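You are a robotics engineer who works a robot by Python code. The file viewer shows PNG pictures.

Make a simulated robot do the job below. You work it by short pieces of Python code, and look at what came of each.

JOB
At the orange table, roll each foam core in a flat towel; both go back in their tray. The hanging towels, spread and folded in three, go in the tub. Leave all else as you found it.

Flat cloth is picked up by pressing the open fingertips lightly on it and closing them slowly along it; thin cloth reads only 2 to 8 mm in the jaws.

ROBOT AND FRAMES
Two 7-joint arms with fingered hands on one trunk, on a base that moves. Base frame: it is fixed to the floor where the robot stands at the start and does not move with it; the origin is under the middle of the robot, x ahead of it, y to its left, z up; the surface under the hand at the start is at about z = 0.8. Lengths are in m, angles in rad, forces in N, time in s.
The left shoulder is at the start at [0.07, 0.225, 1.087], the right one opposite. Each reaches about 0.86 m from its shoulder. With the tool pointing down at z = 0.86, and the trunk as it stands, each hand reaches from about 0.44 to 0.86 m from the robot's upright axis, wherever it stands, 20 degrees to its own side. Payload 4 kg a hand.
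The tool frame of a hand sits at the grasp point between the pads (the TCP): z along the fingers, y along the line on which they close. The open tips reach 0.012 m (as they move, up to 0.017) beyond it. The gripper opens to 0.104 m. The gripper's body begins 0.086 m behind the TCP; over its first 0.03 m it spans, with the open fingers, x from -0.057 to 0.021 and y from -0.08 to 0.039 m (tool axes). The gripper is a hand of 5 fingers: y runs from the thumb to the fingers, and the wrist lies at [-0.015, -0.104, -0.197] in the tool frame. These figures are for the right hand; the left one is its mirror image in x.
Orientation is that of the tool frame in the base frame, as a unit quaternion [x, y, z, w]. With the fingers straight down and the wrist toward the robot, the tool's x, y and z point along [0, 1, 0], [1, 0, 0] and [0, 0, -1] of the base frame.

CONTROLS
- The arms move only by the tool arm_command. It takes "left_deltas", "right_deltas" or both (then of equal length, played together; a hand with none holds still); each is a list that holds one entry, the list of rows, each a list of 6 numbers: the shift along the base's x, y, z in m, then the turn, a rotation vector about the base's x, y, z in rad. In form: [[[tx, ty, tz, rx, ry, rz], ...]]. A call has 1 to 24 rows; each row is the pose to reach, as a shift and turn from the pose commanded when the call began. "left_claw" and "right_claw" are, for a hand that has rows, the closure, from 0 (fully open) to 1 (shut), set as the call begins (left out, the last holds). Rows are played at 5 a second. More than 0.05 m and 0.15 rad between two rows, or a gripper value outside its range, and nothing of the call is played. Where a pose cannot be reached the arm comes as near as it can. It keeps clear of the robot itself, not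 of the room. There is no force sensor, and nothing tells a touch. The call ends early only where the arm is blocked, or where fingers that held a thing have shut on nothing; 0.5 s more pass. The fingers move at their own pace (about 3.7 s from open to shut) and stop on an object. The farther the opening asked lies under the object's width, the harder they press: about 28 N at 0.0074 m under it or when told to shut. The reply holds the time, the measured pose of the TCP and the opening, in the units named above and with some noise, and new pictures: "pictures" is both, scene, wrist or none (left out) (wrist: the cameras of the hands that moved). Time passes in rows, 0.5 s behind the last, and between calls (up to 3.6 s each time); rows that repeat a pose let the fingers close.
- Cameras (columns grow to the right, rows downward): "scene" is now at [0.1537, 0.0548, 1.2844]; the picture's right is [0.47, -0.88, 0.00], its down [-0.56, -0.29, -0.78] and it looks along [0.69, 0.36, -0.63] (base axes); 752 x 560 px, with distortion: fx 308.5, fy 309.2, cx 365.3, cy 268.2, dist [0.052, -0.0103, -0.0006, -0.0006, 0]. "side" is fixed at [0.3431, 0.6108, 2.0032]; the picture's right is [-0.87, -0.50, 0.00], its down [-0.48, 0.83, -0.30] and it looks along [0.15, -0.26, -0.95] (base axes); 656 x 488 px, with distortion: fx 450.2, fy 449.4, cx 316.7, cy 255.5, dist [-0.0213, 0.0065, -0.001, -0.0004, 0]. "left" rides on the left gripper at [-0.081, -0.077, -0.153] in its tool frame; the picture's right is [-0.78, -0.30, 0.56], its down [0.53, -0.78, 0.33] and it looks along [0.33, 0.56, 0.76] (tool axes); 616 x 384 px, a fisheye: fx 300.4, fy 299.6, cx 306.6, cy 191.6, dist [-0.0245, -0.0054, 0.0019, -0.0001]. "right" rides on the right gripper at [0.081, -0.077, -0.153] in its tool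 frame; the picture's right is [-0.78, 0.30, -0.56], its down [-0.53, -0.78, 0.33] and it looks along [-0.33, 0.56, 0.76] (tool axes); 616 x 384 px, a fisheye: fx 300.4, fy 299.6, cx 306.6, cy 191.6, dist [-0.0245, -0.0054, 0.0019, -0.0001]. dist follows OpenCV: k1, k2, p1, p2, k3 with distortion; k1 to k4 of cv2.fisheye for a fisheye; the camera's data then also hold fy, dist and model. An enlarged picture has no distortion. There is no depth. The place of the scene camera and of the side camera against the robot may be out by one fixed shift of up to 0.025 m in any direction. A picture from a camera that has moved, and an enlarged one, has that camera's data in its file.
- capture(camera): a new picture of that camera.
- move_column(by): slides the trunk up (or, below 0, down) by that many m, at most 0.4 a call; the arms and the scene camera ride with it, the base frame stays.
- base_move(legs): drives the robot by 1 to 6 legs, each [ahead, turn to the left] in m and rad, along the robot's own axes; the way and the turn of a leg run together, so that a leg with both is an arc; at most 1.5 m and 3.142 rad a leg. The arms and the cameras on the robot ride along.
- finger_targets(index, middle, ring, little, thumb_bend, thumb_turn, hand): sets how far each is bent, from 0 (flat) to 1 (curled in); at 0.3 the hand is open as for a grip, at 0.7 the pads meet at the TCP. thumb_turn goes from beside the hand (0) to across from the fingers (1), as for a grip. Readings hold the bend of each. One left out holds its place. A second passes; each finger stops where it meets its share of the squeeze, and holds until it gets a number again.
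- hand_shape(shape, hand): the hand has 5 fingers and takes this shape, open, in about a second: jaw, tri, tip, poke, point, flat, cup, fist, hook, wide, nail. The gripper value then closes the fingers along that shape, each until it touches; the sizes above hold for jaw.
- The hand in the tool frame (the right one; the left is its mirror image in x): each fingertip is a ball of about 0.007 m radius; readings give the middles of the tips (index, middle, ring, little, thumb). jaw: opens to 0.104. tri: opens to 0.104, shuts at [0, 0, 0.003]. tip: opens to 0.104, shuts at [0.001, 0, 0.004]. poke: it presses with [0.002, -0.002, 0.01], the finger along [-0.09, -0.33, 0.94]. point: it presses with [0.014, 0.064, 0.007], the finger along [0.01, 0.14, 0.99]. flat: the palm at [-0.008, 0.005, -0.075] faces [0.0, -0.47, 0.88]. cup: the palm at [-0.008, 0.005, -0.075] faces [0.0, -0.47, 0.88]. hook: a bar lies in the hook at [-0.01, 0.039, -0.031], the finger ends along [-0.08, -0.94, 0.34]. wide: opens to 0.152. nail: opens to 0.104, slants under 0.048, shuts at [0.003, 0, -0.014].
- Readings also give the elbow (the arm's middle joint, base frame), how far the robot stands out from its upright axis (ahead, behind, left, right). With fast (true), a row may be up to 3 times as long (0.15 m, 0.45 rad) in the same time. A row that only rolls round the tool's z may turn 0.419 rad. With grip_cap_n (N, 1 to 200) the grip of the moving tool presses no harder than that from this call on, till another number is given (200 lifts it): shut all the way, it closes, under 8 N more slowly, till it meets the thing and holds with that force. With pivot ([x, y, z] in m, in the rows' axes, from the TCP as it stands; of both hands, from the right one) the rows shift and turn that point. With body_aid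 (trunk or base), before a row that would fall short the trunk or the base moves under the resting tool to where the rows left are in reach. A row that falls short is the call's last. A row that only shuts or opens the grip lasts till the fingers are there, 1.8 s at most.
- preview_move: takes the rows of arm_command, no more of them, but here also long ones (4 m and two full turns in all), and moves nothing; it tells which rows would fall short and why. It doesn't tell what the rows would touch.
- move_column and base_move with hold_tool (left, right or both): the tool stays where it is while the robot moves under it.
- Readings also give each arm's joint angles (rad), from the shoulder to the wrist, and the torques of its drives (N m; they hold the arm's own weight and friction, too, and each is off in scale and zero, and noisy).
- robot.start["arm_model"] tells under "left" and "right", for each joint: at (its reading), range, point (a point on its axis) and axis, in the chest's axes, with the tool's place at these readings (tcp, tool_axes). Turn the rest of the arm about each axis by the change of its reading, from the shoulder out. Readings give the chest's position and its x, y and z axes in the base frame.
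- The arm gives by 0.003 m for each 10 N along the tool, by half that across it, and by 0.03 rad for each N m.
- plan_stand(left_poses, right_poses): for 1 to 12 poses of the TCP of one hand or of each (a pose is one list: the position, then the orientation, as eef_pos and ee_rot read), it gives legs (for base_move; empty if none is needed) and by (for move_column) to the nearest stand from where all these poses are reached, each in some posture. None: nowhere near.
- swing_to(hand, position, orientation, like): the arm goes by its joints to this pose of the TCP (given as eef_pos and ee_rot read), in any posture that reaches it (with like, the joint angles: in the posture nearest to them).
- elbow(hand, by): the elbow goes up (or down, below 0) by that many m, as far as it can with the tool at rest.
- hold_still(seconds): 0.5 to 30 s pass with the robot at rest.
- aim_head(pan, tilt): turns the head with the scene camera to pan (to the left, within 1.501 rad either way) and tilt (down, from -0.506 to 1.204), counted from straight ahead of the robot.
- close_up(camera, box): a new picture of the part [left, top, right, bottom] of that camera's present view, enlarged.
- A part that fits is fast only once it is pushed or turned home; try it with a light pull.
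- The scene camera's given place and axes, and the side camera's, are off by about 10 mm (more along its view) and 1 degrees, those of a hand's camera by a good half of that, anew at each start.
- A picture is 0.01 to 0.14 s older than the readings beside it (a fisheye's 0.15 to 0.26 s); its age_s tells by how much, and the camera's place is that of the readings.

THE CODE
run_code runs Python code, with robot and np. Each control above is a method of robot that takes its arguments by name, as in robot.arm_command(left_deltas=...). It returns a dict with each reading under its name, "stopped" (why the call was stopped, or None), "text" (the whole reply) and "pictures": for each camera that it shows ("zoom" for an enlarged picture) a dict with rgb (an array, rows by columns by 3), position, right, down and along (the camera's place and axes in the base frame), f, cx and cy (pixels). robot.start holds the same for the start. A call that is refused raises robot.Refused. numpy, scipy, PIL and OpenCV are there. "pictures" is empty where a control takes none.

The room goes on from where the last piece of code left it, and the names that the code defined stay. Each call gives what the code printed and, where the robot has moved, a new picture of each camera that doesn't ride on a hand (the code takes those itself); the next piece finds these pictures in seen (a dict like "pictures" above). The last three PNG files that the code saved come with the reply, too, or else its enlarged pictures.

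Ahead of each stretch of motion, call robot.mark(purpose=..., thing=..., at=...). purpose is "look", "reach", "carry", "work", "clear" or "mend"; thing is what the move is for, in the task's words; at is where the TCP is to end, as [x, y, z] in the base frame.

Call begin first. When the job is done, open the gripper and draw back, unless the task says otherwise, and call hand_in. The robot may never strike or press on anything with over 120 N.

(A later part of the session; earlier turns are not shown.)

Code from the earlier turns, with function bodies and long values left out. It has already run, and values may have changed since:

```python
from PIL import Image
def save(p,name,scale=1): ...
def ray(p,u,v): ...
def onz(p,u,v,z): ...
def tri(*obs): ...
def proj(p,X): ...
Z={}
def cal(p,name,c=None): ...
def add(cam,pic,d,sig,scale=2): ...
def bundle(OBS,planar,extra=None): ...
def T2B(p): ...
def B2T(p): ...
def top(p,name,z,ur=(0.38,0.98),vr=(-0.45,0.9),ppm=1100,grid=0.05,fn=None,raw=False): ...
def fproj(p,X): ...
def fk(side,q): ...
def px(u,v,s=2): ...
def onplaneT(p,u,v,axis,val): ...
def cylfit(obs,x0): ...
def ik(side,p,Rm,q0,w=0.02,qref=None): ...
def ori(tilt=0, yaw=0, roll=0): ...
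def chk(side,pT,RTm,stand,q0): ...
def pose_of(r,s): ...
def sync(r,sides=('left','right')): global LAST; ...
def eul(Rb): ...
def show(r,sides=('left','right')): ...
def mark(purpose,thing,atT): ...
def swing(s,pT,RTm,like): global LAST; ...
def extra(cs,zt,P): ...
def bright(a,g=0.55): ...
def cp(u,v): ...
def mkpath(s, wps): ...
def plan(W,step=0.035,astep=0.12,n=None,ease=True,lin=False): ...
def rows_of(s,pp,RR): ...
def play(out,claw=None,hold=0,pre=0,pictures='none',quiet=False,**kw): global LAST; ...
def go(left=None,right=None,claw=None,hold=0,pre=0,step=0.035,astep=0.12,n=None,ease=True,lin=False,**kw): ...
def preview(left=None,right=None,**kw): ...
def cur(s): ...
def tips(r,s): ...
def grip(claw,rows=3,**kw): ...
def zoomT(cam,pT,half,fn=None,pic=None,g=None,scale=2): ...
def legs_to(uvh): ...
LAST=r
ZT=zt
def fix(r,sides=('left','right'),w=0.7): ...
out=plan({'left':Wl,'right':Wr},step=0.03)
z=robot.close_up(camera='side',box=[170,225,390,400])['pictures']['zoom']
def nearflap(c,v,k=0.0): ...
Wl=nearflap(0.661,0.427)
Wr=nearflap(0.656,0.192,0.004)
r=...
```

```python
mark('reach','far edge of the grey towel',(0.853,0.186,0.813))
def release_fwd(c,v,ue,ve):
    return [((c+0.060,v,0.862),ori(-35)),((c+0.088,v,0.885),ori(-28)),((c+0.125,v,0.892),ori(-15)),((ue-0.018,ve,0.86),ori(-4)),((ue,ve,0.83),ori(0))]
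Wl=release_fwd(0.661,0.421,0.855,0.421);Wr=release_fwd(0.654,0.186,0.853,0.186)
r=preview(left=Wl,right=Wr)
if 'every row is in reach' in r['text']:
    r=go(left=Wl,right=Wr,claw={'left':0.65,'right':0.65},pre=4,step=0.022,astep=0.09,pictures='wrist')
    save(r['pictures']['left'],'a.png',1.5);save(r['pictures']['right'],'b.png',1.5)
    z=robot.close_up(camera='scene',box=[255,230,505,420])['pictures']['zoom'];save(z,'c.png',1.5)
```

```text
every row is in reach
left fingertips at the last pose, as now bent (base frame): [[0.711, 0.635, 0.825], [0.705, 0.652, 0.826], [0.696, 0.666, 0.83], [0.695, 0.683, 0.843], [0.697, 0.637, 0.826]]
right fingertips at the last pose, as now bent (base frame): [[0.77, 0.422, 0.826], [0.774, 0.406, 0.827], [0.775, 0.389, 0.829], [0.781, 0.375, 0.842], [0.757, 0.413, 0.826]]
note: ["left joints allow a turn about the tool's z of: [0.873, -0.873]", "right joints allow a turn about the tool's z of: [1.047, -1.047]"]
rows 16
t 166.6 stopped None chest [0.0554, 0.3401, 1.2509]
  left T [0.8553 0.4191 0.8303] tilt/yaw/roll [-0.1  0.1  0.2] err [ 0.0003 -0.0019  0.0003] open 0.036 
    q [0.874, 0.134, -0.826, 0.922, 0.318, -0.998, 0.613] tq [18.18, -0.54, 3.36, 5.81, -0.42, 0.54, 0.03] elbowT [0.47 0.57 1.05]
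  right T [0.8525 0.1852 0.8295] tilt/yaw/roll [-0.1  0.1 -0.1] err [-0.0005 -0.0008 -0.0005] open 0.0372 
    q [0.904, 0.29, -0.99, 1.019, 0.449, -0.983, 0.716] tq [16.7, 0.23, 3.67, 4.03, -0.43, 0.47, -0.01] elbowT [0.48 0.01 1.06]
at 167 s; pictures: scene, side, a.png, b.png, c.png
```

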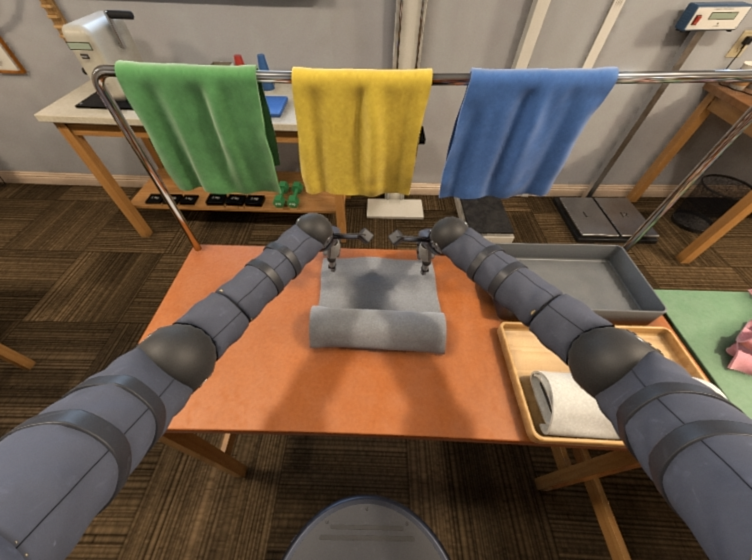

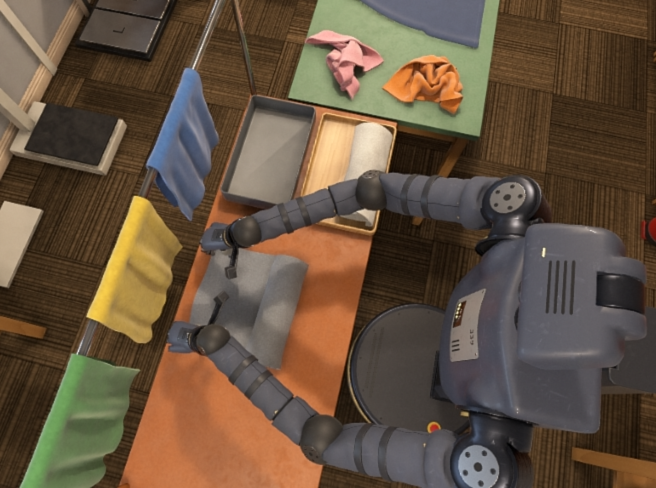

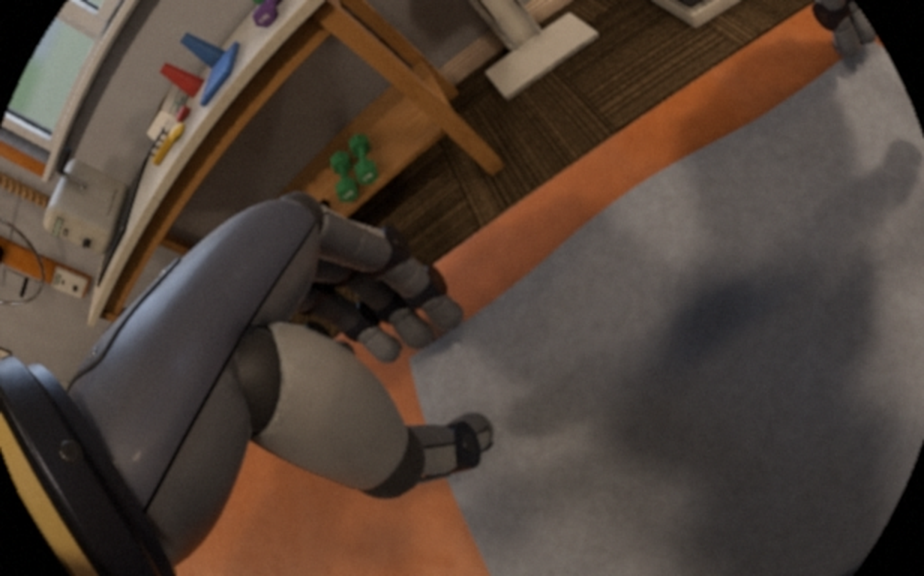

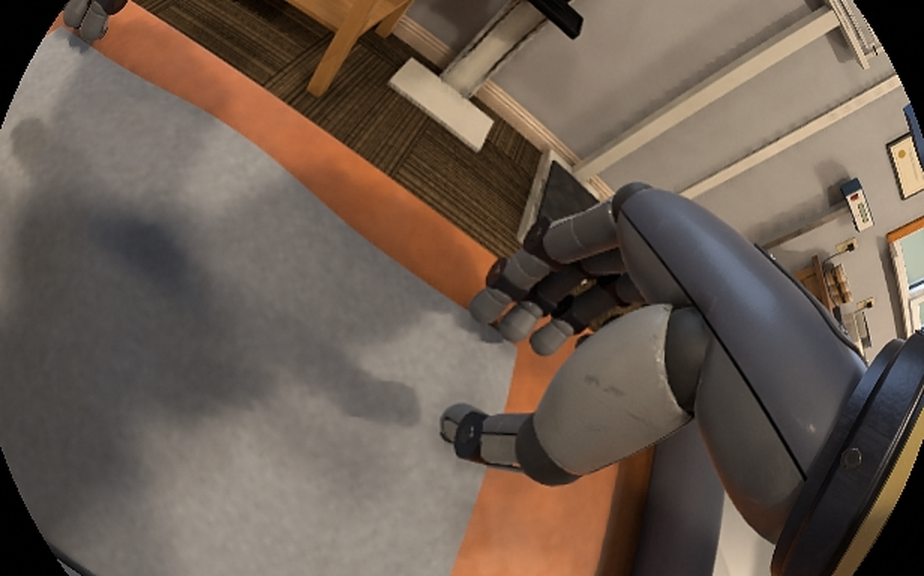

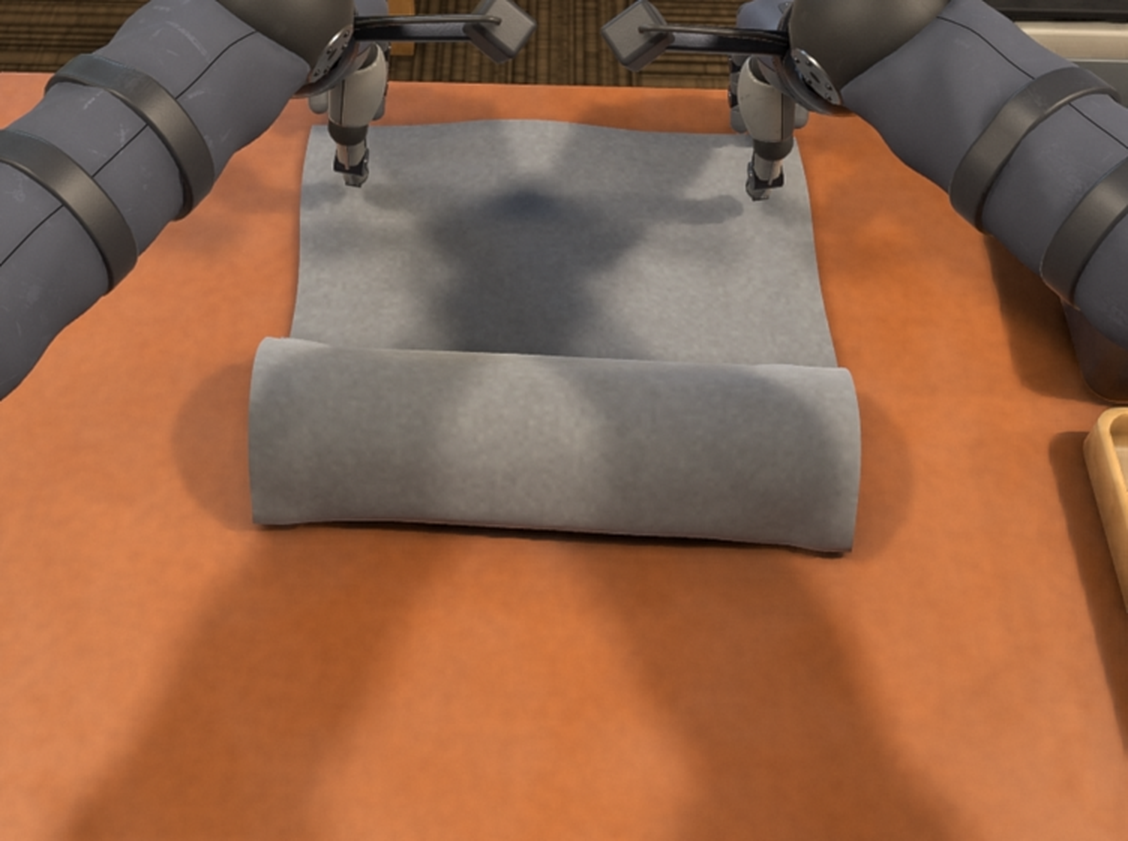

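```python
rr=cal(LAST['pictures']['right'],'right');ll=cal(LAST['pictures']['left'],'left')
eL=[B2T(onz(ll,*px(*uv,1.5),ZT+.0035))[:2] for uv in [(410,358),(470,319),(520,277)]];eR=[B2T(onz(rr,*px(*uv,1.5),ZT+.0035))[:2] for uv in [(519,344),(465,308),(400,264)]]
print(eL,eR)
fix(LAST)
uL=eL[1][0]-0.0315;uR=eR[1][0]-0.0315
assert abs(uL-0.855)<0.006 and abs(uR-0.853)<0.006
r=go(left=[((uL,0.42,ZT+0.0125),ori())],right=[((uR,0.186,ZT+0.0125),ori())],n=3,ease=False)
r=go(left=[((uL-0.016,0.42,ZT+0.012),ori())],right=[((uR-0.016,0.186,ZT+0.012),ori())],claw={'left':1,'right':1},n=7,hold=1,ease=False,lin=True,pictures='wrist')
save(r['pictures']['left'],'a.png',1.5);save(r['pictures']['right'],'b.png',1.5)
```

```text
[array([0.888 , 0.4512]), array([0.888 , 0.4124]), array([0.8919, 0.3818])] [array([0.8877, 0.1519]), array([0.8873, 0.1876]), array([0.887 , 0.2256])]
note: ["left joints allow a turn about the tool's z of: [0.873, -0.873]", "right joints allow a turn about the tool's z of: [0.873, -0.873]"]
rows 3
t 167.7 stopped None chest [0.0546, 0.34, 1.251]
  left T [0.8566 0.4193 0.8147] tilt/yaw/roll [0.  0.1 0.2] err [ 0.0002 -0.0007  0.0018] open 0.036 
    q [0.871, 0.113, -0.827, 0.853, 0.309, -0.944, 0.607] tq [16.46, -1.33, 2.68, 4.61, -0.3, 0.62, 0.03] elbowT [0.47 0.57 1.05]
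  right T [0.856  0.1862 0.8144] tilt/yaw/roll [-0.   0.1 -0.2] err [0.0002 0.0002 0.0015] open 0.0372 
    q [0.901, 0.26, -0.991, 0.946, 0.442, -0.93, 0.703] tq [15.8, 0.01, 2.85, 3.48, -0.45, 0.29, -0.02] elbowT [0.48 0.02 1.06]
note: ["left joints allow a turn about the tool's z of: [1.047, -0.873]", "right joints allow a turn about the tool's z of: [1.047, -1.047]"]
rows 8
t 169.8 stopped None chest [0.0541, 0.34, 1.2509]
  left T [0.8405 0.4195 0.8151] tilt/yaw/roll [0.1 0.1 0.1] err [-0.     -0.0005  0.0027] open 0.0 
    q [0.822, 0.154, -0.829, 0.974, 0.288, -0.993, 0.641] tq [15.57, -0.27, 2.91, 4.24, -0.43, 0.28, -0.05] elbowT [0.46 0.58 1.04]
  right T [0.8395 0.1872 0.8145] tilt/yaw/roll [-0.   0.1 -0.2] err [-0.0003  0.0012  0.0021] open 0.0 
    q [0.862, 0.298, -0.99, 1.052, 0.414, -0.974, 0.745] tq [13.98, 1.38, 2.43, 3.56, -0.2, 0.02, -0.08] elbowT [0.47 0.01 1.05]
at 170 s; pictures: scene, side, a.png, b.png
```

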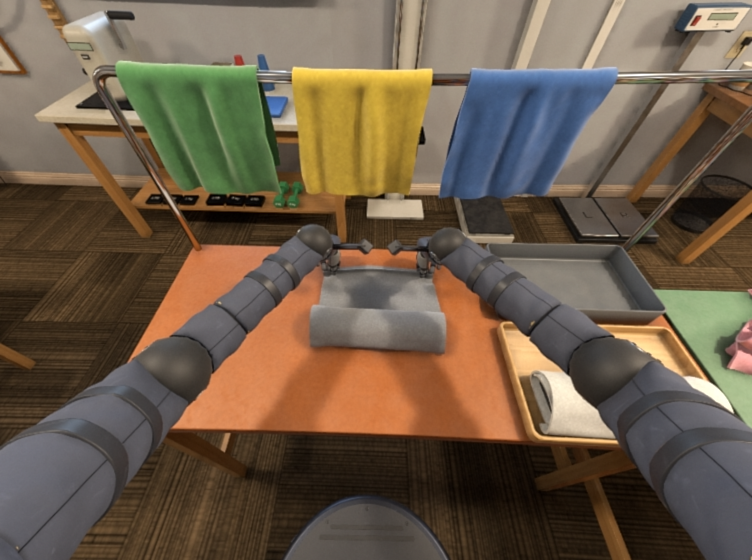

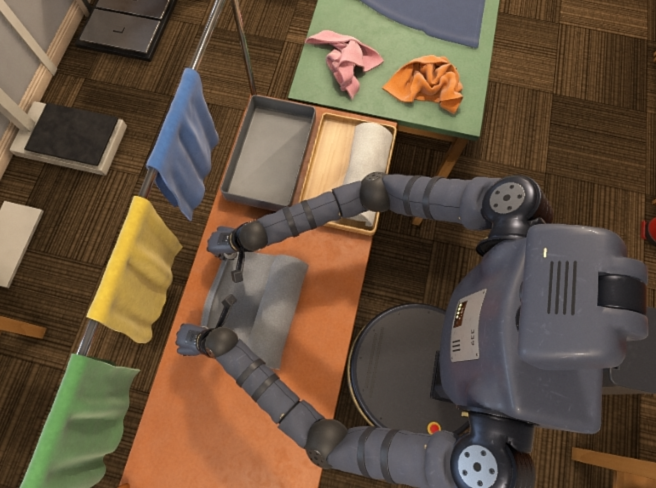

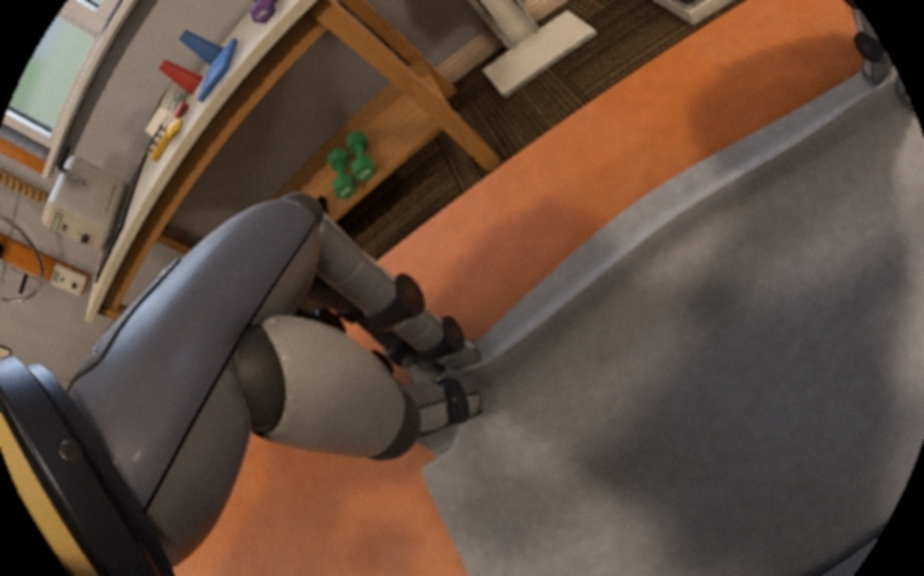

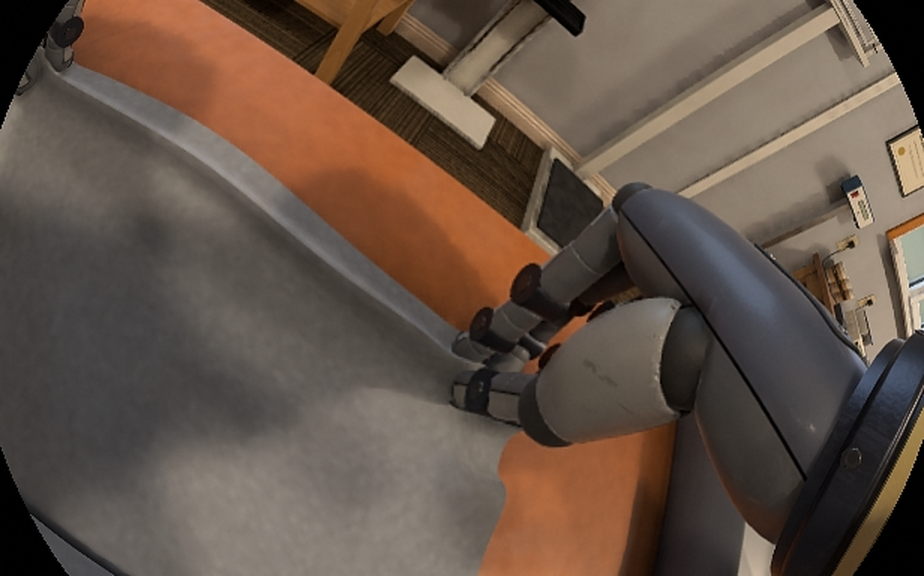

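```python
mark('work','far flap of the grey towel round the core',(0.585,0.189,0.843))
def farflap(c,v,k=0.0):
    return [((c+0.170+k,v,0.858),ori(0)),((c+0.122+k*.6,v+0.0005,0.922+k*.8),ori(4)),((c+0.045,v+0.001,0.947+k),ori(12)),((c-0.038-k*.7,v+0.002,0.919+k*.7),ori(24)),((c-0.069-k,v+0.003,0.867),ori(33)),((c-0.069-k,v+0.003,0.843),ori(35))]
Wl=farflap(0.661,0.42);Wr=farflap(0.656,0.186,0.004)
r=preview(left=Wl,right=Wr)
if 'every row is in reach' in r['text']:
    r=go(left=Wl,right=Wr,step=0.025,astep=0.09,pictures='wrist')
    zoomT('scene',(0.63,0.30,0.83),120,'a.png',scale=1.5)
    if not r['stopped']:
        mark('clear','far flap of the grey towel',(0.64,0.305,0.915))
        Wl=[((0.573,0.425,0.843),ori(35)),((0.543,0.436,0.866),ori(32)),((0.545,0.50,0.91),ori(22)),((0.58,0.58,0.94),ori(10))]
        Wr=[((0.564,0.190,0.843),ori(35)),((0.536,0.195,0.868),ori(28)),((0.565,0.24,0.915),ori(14)),((0.645,0.304,0.905),ori(0,-1))]
        r=preview(left=Wl,right=Wr)
        if 'every row is in reach' in r['text']:
            r=go(left=Wl,right=Wr,claw={'left':0.6,'right':0.0},pre=3,step=0.028,astep=0.1,pictures='wrist')
            i1=top(r['pictures']['right'],'right',ZT+0.004,ur=(0.50,0.78),vr=(0.1,0.5),ppm=2000,grid=0.02)
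            zs_=zoomT('side',(0.65,0.30,0.83),85,'b.png',g=0.9)
            i2=top(zs_,'side',ZT+0.02,ur=(0.50,0.78),vr=(0.1,0.5),ppm=2000,grid=0.02)
            im=Image.new('RGB',(1600,560));im.paste(i1,(0,0));im.paste(i2,(800,0));im.save('c.png')
```

```text
every row is in reach
left fingertips at the last pose, as now bent (base frame): [[0.458, 0.567, 0.842], [0.453, 0.583, 0.842], [0.444, 0.597, 0.842], [0.434, 0.61, 0.854], [0.446, 0.569, 0.834]]
right fingertips at the last pose, as now bent (base frame): [[0.512, 0.353, 0.841], [0.515, 0.335, 0.841], [0.515, 0.318, 0.842], [0.515, 0.301, 0.854], [0.502, 0.343, 0.834]]
note: ["left joints allow a turn about the tool's z of: [2.269, -1.571]", "right joints allow a turn about the tool's z of: [2.094, -2.269]"]
rows 18
t 174.0 stopped None chest [0.0547, 0.34, 1.2509]
  left T [0.5918 0.422  0.8437] tilt/yaw/roll [35.1  0.1 -0. ] err [-0.0002 -0.001   0.0007] open 0.0 
    q [0.093, 0.597, -1.061, 2.042, -0.871, -1.117, 1.44] tq [4.97, 2.34, 2.73, 5.45, -0.74, -0.04, 0.0] elbowT [0.25 0.71 0.97]
  right T [0.5828 0.1895 0.843 ] tilt/yaw/roll [34.9  0.1  0.3] err [-0.0002  0.0005 -0.    ] open 0.0 
    q [0.229, 0.728, -1.264, 2.086, -0.848, -1.258, 1.602] tq [4.93, 4.25, 2.41, 5.56, -0.74, -0.38, -0.12] elbowT [ 0.29 -0.12  1.  ]
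every row is in reach
left fingertips at the last pose, as now bent (base frame): [[0.402, 0.715, 0.936], [0.396, 0.731, 0.937], [0.389, 0.744, 0.939], [0.384, 0.759, 0.952], [0.388, 0.717, 0.935]]
right fingertips at the last pose, as now bent (base frame): [[0.537, 0.481, 0.9], [0.541, 0.462, 0.9], [0.541, 0.445, 0.904], [0.548, 0.431, 0.917], [0.526, 0.471, 0.901]]
note: ["left joints allow a turn about the tool's z of: [4.363, -0.873]", "right joints allow a turn about the tool's z of: [0.524, -4.014]"]
rows 14
t 178.3 stopped None chest [0.0553, 0.3403, 1.2508]
  left T [0.5804 0.5798 0.9406] tilt/yaw/roll [ 9.9 -0.2  0. ] err [ 0.0004 -0.0002  0.0006] open 0.0425 
    q [0.288, 1.22, -0.728, 2.391, 0.305, -1.136, 1.159] tq [6.63, 9.18, 5.28, 3.25, -0.79, 0.47, 0.03] elbowT [0.26 0.84 1.13]
  right T [0.6452 0.3047 0.9053] tilt/yaw/roll [-0.1 -0.9  0.2] err [0.0002 0.0007 0.0003] open 0.0967 
    q [0.62, 0.25, -0.984, 1.895, 0.11, -1.688, 1.042] tq [11.21, -1.2, 3.28, 5.12, -0.72, 0.35, 0.02] elbowT [0.42 0.03 0.99]
at 180 s; pictures: scene, side, a.png, b.png, c.png
```

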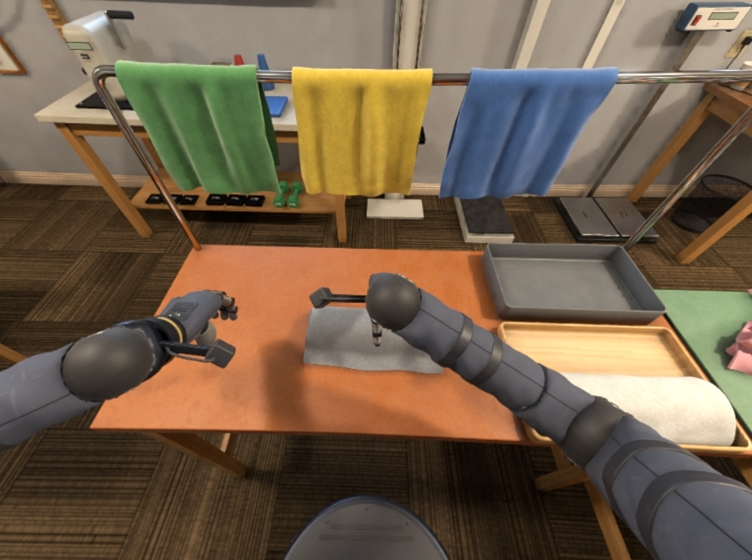

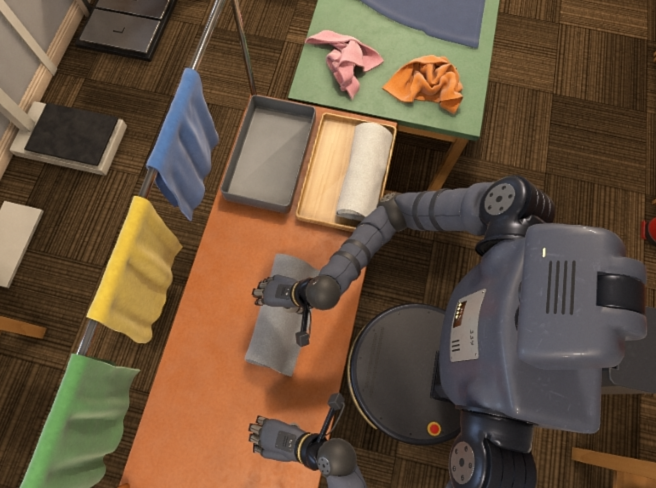

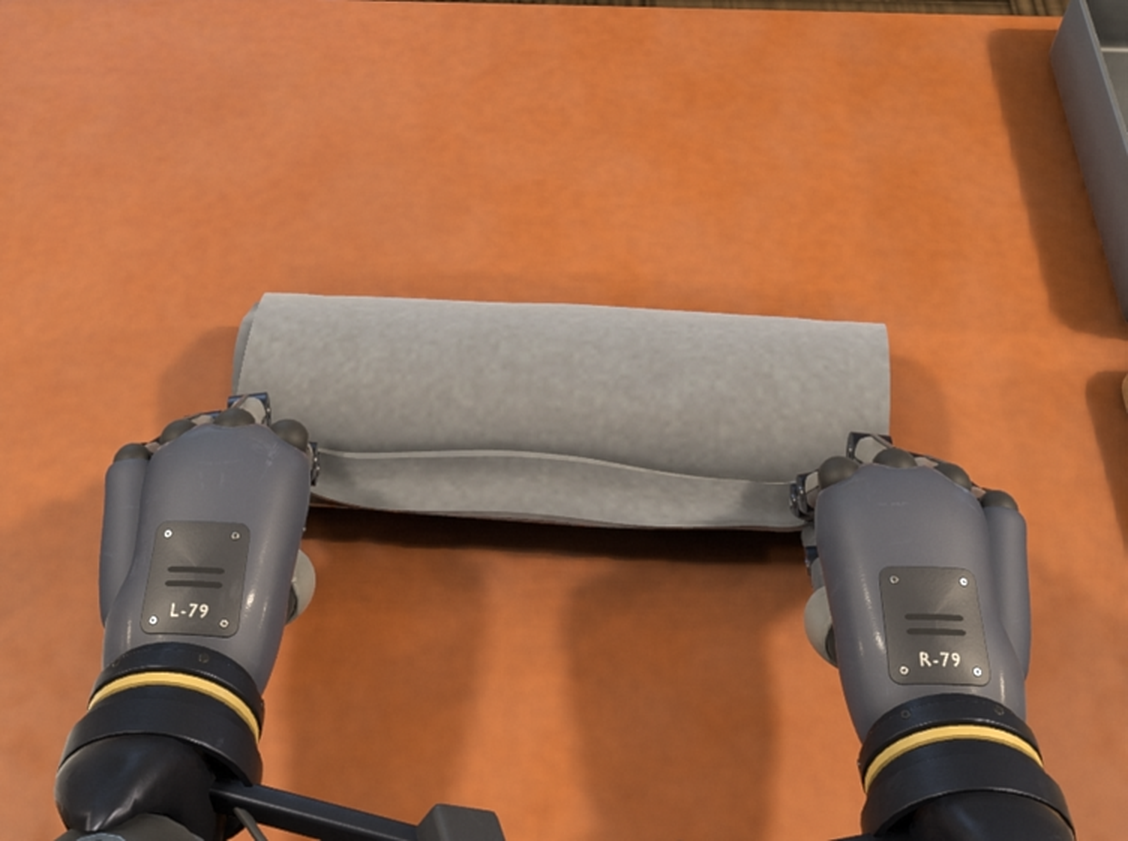

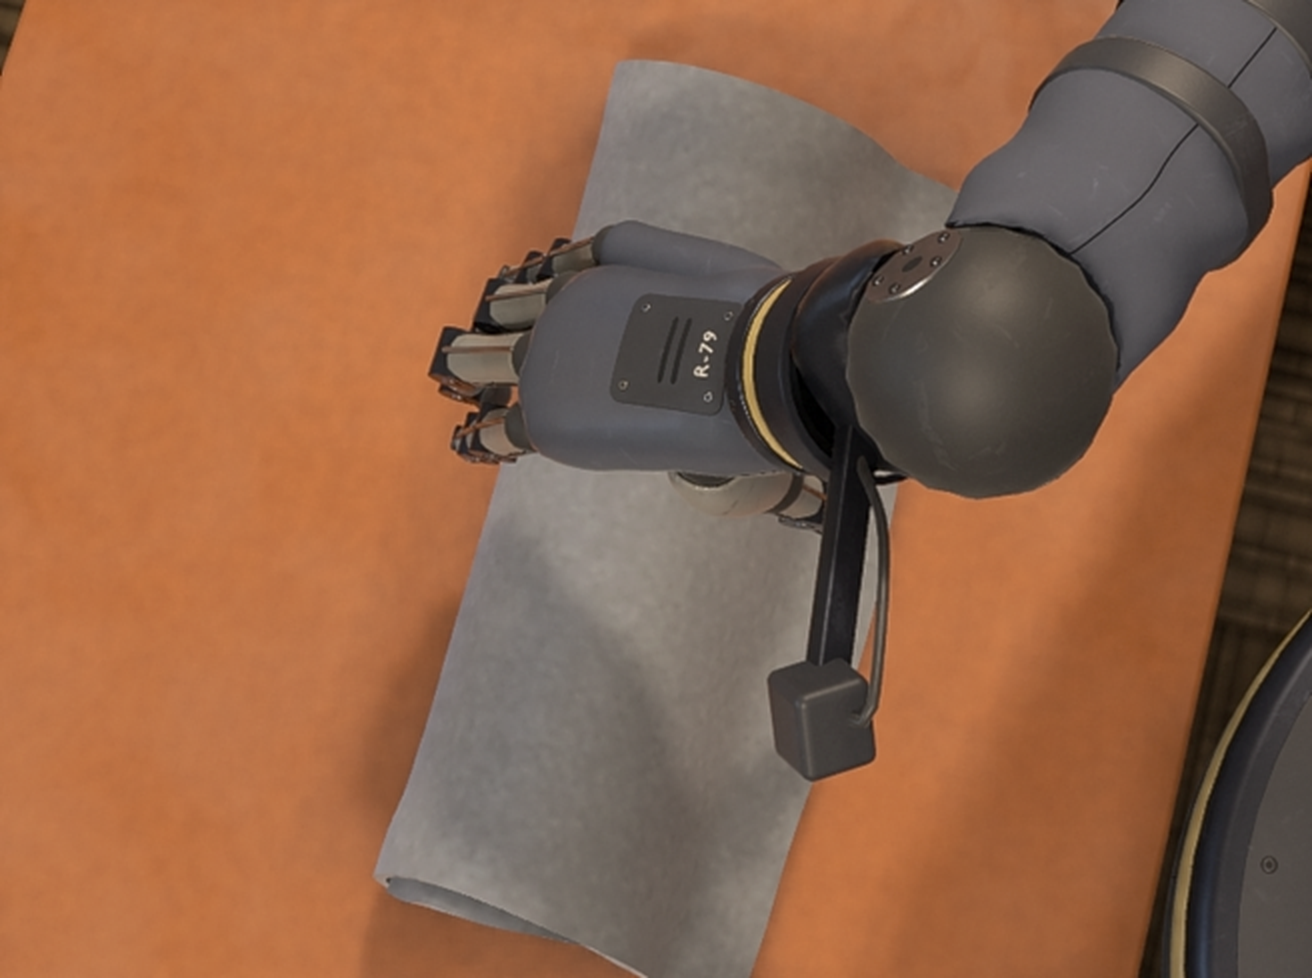

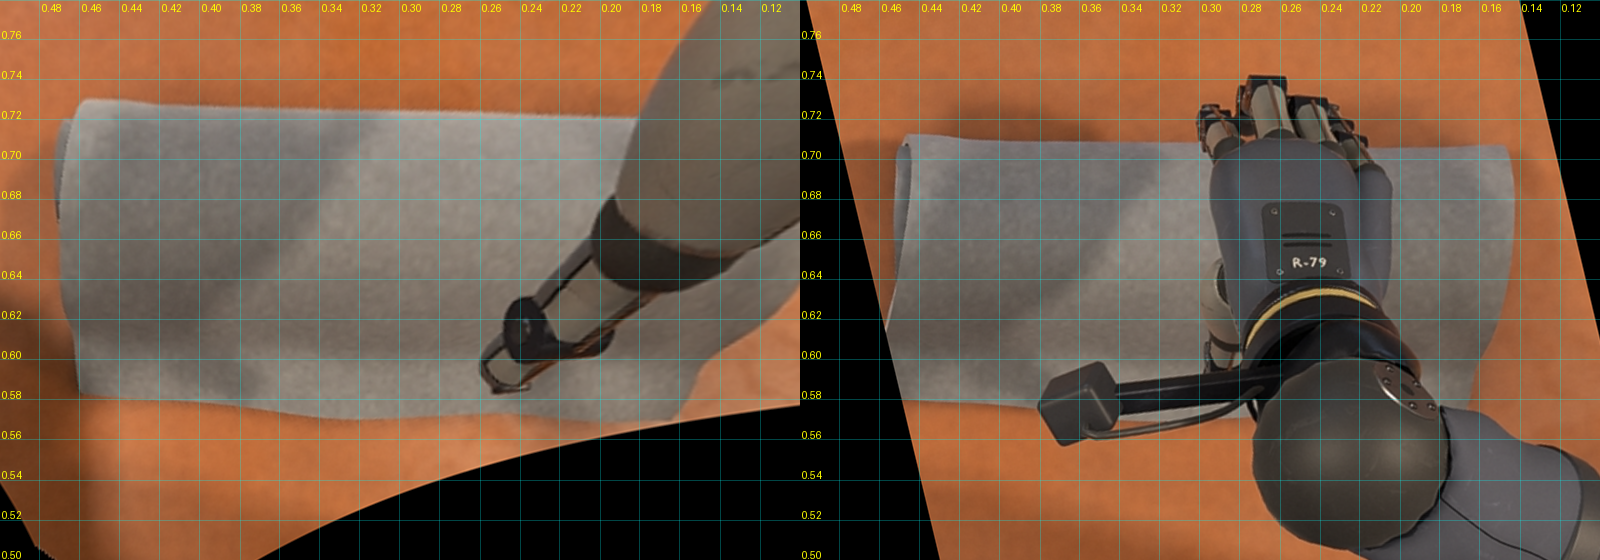

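```python
mark('reach','core rolled in the grey towel',(0.660,0.306,0.8235))
r=go(right=[((0.660,0.306,0.868),ori(0,-1)),((0.660,0.306,0.8232),ori(0,-1))],step=0.02)
if not r['stopped']:
    r=grip({'right':1.0},rows=5,grip_cap_n=7.5,pictures='wrist');print(r['right_fingertips'])
    mark('carry','core rolled in the grey towel to the tray',(0.63,-0.149,0.835))
    r=go(right=[((0.660,0.306,0.85),ori(0,-1)),((0.656,0.29,0.915),ori(2,-1))],step=0.016,pictures='wrist');print(r['right_fingertips'])
    save(r['pictures']['right'],'a.png',1.5)
    Z['a']=zoomT('side',cur('right')[0],95,'b.png',scale=2)
    Z['b']=zoomT('scene',cur('right')[0],130,'c.png',scale=2)
```

```text
note: ["right joints allow a turn about the tool's z of: [1.047, -3.665]"]
rows 7
t 182.5 stopped None chest [0.0551, 0.3402, 1.2503]
  right T [0.6598 0.3059 0.8228] tilt/yaw/roll [-0.1 -0.9  0.2] err [-0.0002 -0.0001 -0.0004] open 0.097 
    q [0.55, 0.251, -1.038, 1.695, 0.037, -1.445, 1.08] tq [11.2, -1.91, 2.95, 5.39, -0.73, 0.25, 0.06] elbowT [0.4  0.03 0.98]
note: ["right joints allow a turn about the tool's z of: [1.047, -3.665]"]
rows 5
t 185.4 stopped None chest [0.055, 0.3402, 1.2503]
  right T [0.6599 0.3063 0.8236] tilt/yaw/roll [-0.1 -0.9  0.2] err [-0.0001  0.0003  0.0004] open 0.0834 
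    q [0.552, 0.251, -1.038, 1.695, 0.038, -1.447, 1.079] tq [11.38, -1.16, 3.29, 5.04, -0.61, 0.16, -0.03] elbowT [0.4  0.03 0.98]
[[0.0057, 0.0468, 0.0042], [-0.0107, 0.0474, 0.0042], [-0.0264, 0.0446, -0.0007], [-0.0426, 0.0445, -0.013], [0.0012, -0.0522, 0.0027]]
note: ["right joints allow a turn about the tool's z of: [0.524, -4.014]"]
rows 8
t 187.3 stopped None chest [0.0553, 0.3403, 1.2512]
  right T [0.6566 0.2898 0.9151] tilt/yaw/roll [ 2.1 -0.9 -0.1] err [ 0.0006 -0.0002  0.0001] open 0.0831 
    q [0.63, 0.288, -0.972, 1.918, 0.105, -1.669, 1.028] tq [11.98, -1.21, 3.87, 4.87, -0.82, 0.44, 0.01] elbowT [0.42 0.01 1.  ]
[[0.0057, 0.0468, 0.0042], [-0.0107, 0.0474, 0.0042], [-0.0264, 0.0446, -0.0007], [-0.0426, 0.0445, -0.013], [0.0001, -0.0505, 0.0023]]
at 188 s; pictures: scene, side, a.png, b.png, c.png
```

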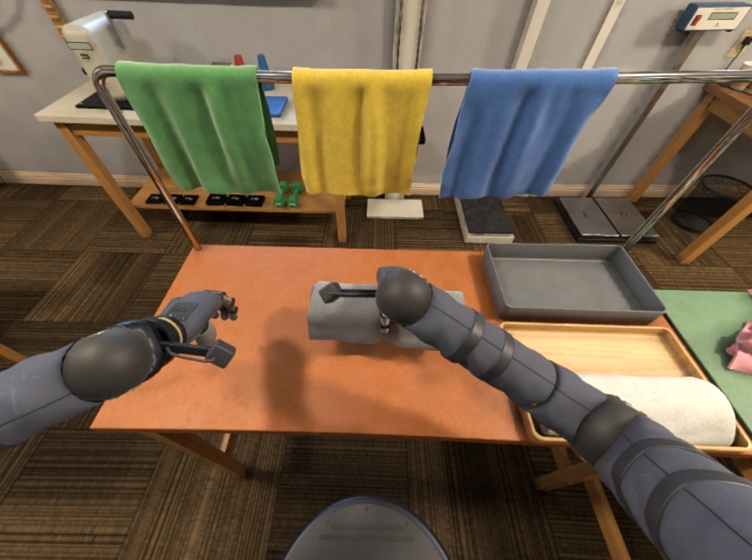

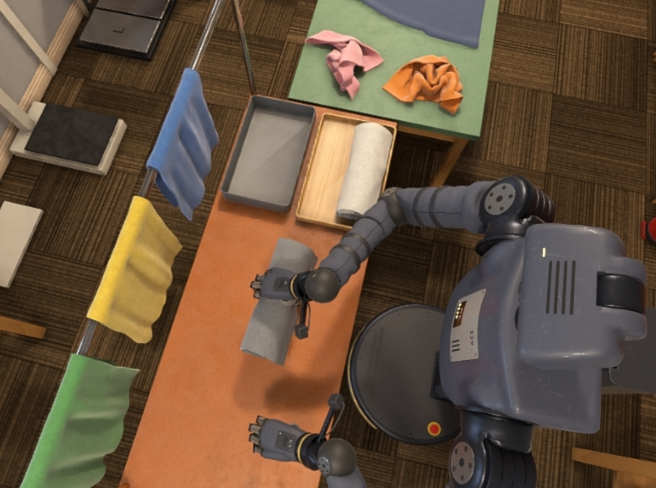

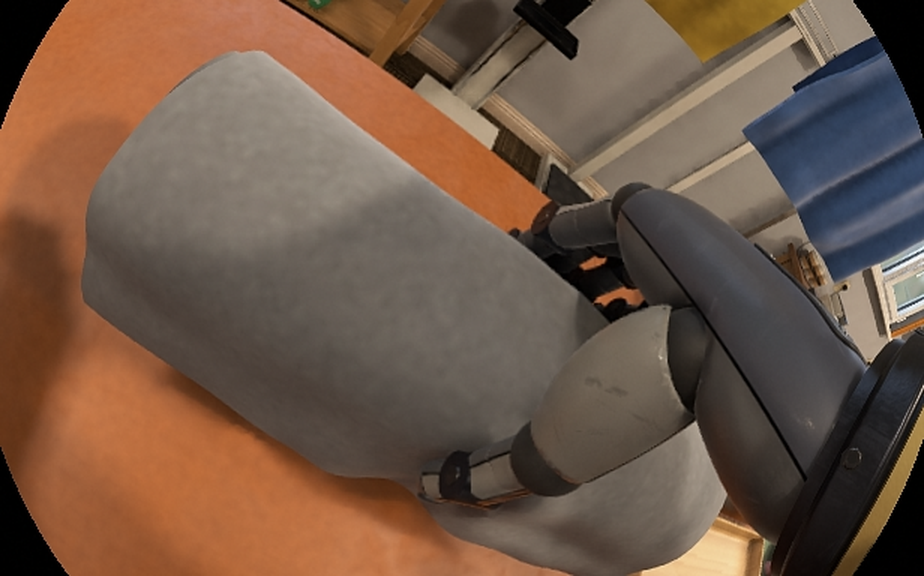

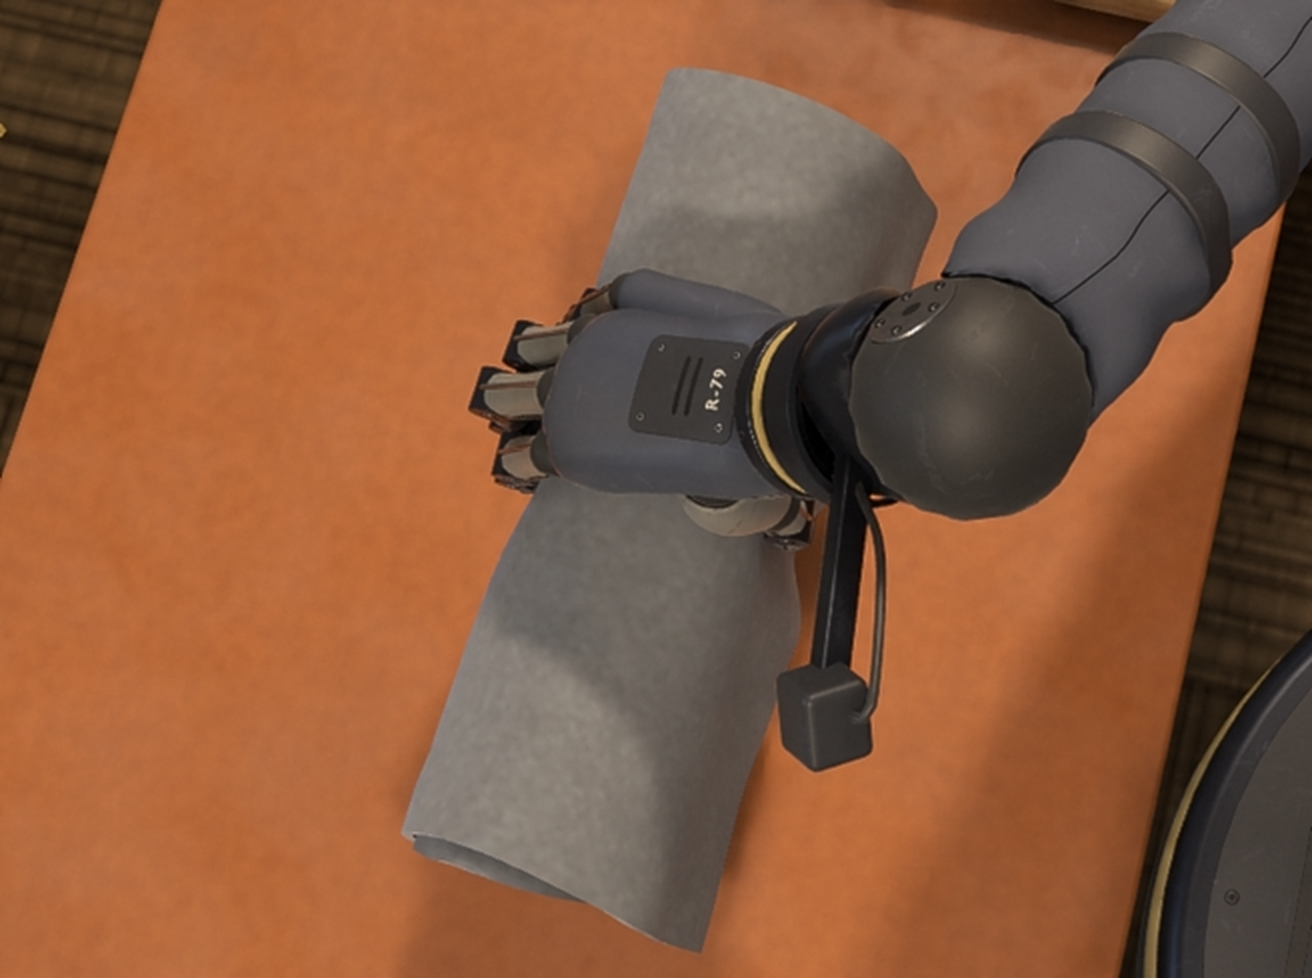

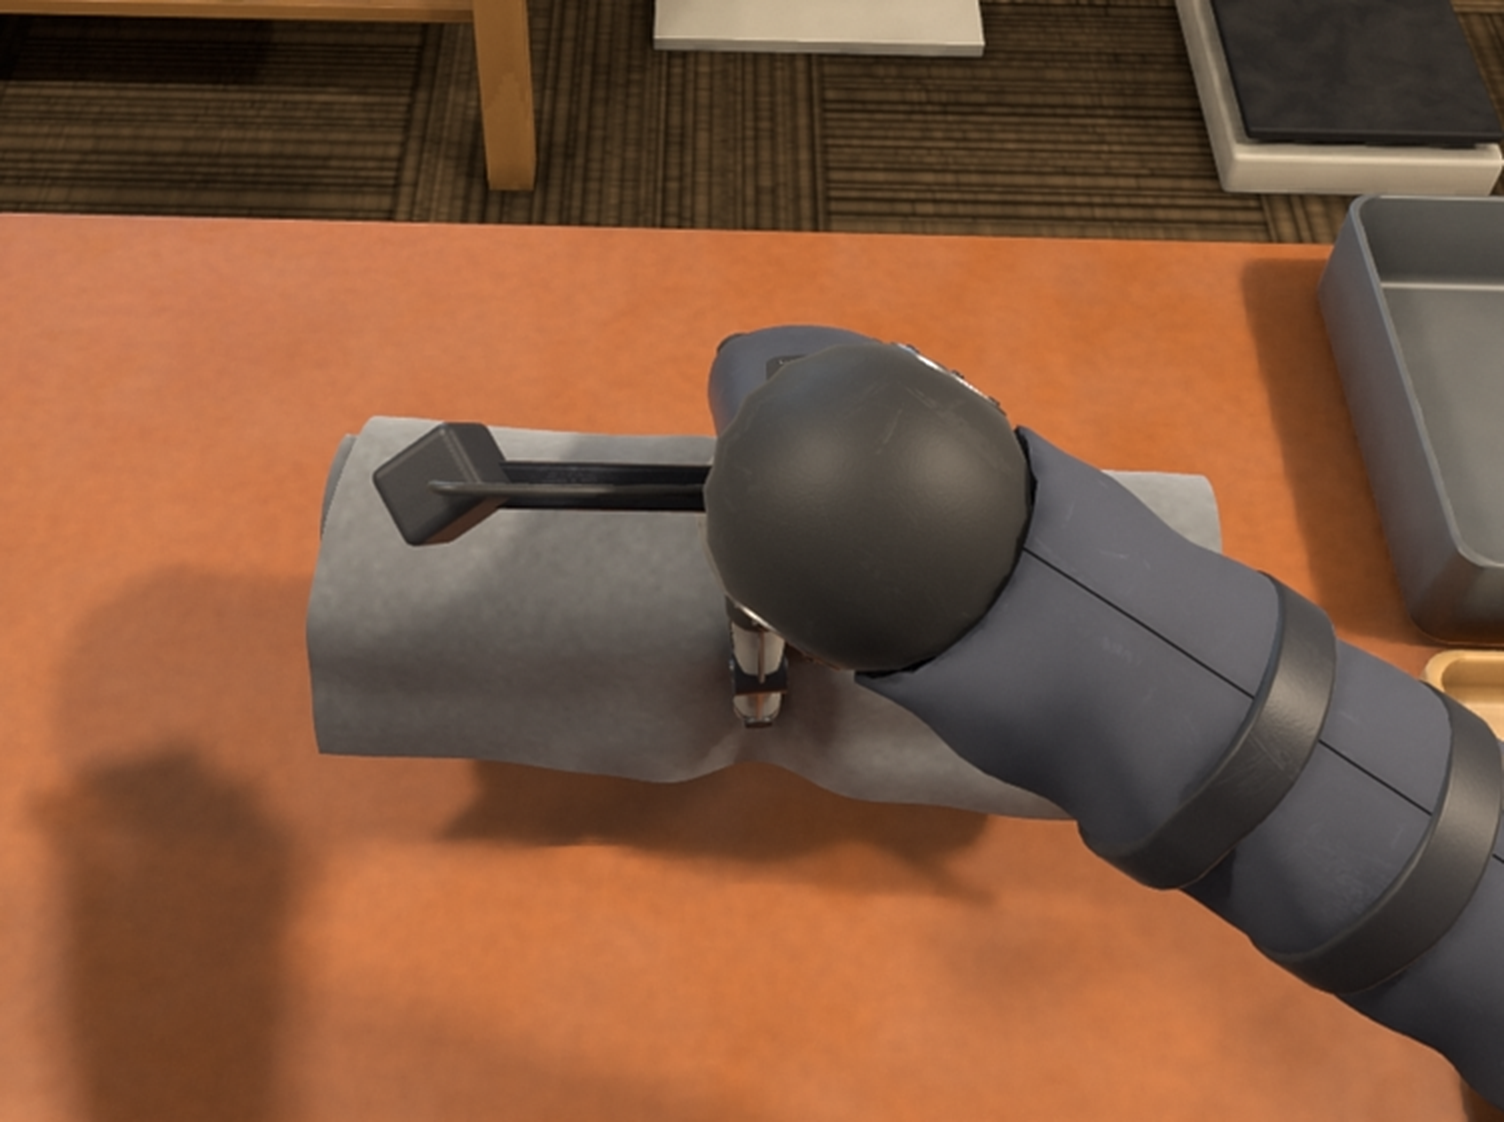

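```python
za=cal(Z['a'],'side');zb=cal(Z['b'],'scene')
f_=[B2T(onz(za,*px(*uv),0.91)) for uv in [(669,72),(600,280),(490,590),(402,833)]];print(f_)
print('tail corner',B2T(tri((za,*px(701,953)),(zb,*px(320,753)))[0]),'right',B2T(onz(za,*px(938,210),0.875)),'mid',B2T(tri((za,*px(800,630)),(zb,*px(670,782)))[0]))
yw=-np.degrees(np.arctan2(*(f_[3]-f_[0])[:2]));print('yaw',yw)
YW=-0.9-yw
W1=[((0.645,0.12,0.945),ori(10,YW*.5)),((0.647,-0.11,0.94),ori(23,YW)),((0.648,-0.149,0.90),ori(25,YW))]
r=preview(right=W1)
if 'every row is in reach' in r['text']:
    r=go(right=W1,step=0.03,pictures='wrist')
    save(r['pictures']['right'],'a.png',1.5)
    Z['a']=robot.close_up(camera='side',box=[270,95,430,250])['pictures']['zoom'];save(Z['a'],'b.png',2)
    Z['b']=zoomT('scene',cur('right')[0],120,'c.png',scale=1.6)
```

```text
[array([0.6957, 0.1301, 0.91  ]), array([0.6996, 0.2156, 0.91  ]), array([0.7077, 0.3372, 0.91  ]), array([0.7143, 0.4276, 0.91  ])]
tail corner [0.6048 0.4409 0.869 ] right [0.5858 0.1494 0.875 ] mid [0.5987 0.3186 0.8671]
yaw -3.573028125123688
every row is in reach
right fingertips at the last pose, as now bent (base frame): [[0.704, 0.057, 0.916], [0.71, 0.041, 0.916], [0.711, 0.025, 0.919], [0.711, 0.008, 0.931], [0.622, 0.024, 0.876]]
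note: ["right joints allow a turn about the tool's z of: [2.793, 0.0]"]
rows 18
t 191.9 stopped None chest [0.0554, 0.34, 1.2508]
  right T [ 0.6484 -0.1491  0.8997] tilt/yaw/roll [24.6  3.   0.1] err [ 0.0004 -0.0001 -0.0003] open 0.0831 
    q [-0.124, 1.555, -0.585, 1.836, -0.735, -0.321, 2.248] tq [5.84, 14.76, 5.63, 1.22, -0.22, -1.04, -0.08] elbowT [ 0.24 -0.24  1.23]
at 192 s; pictures: scene, side, a.png, b.png, c.png
```

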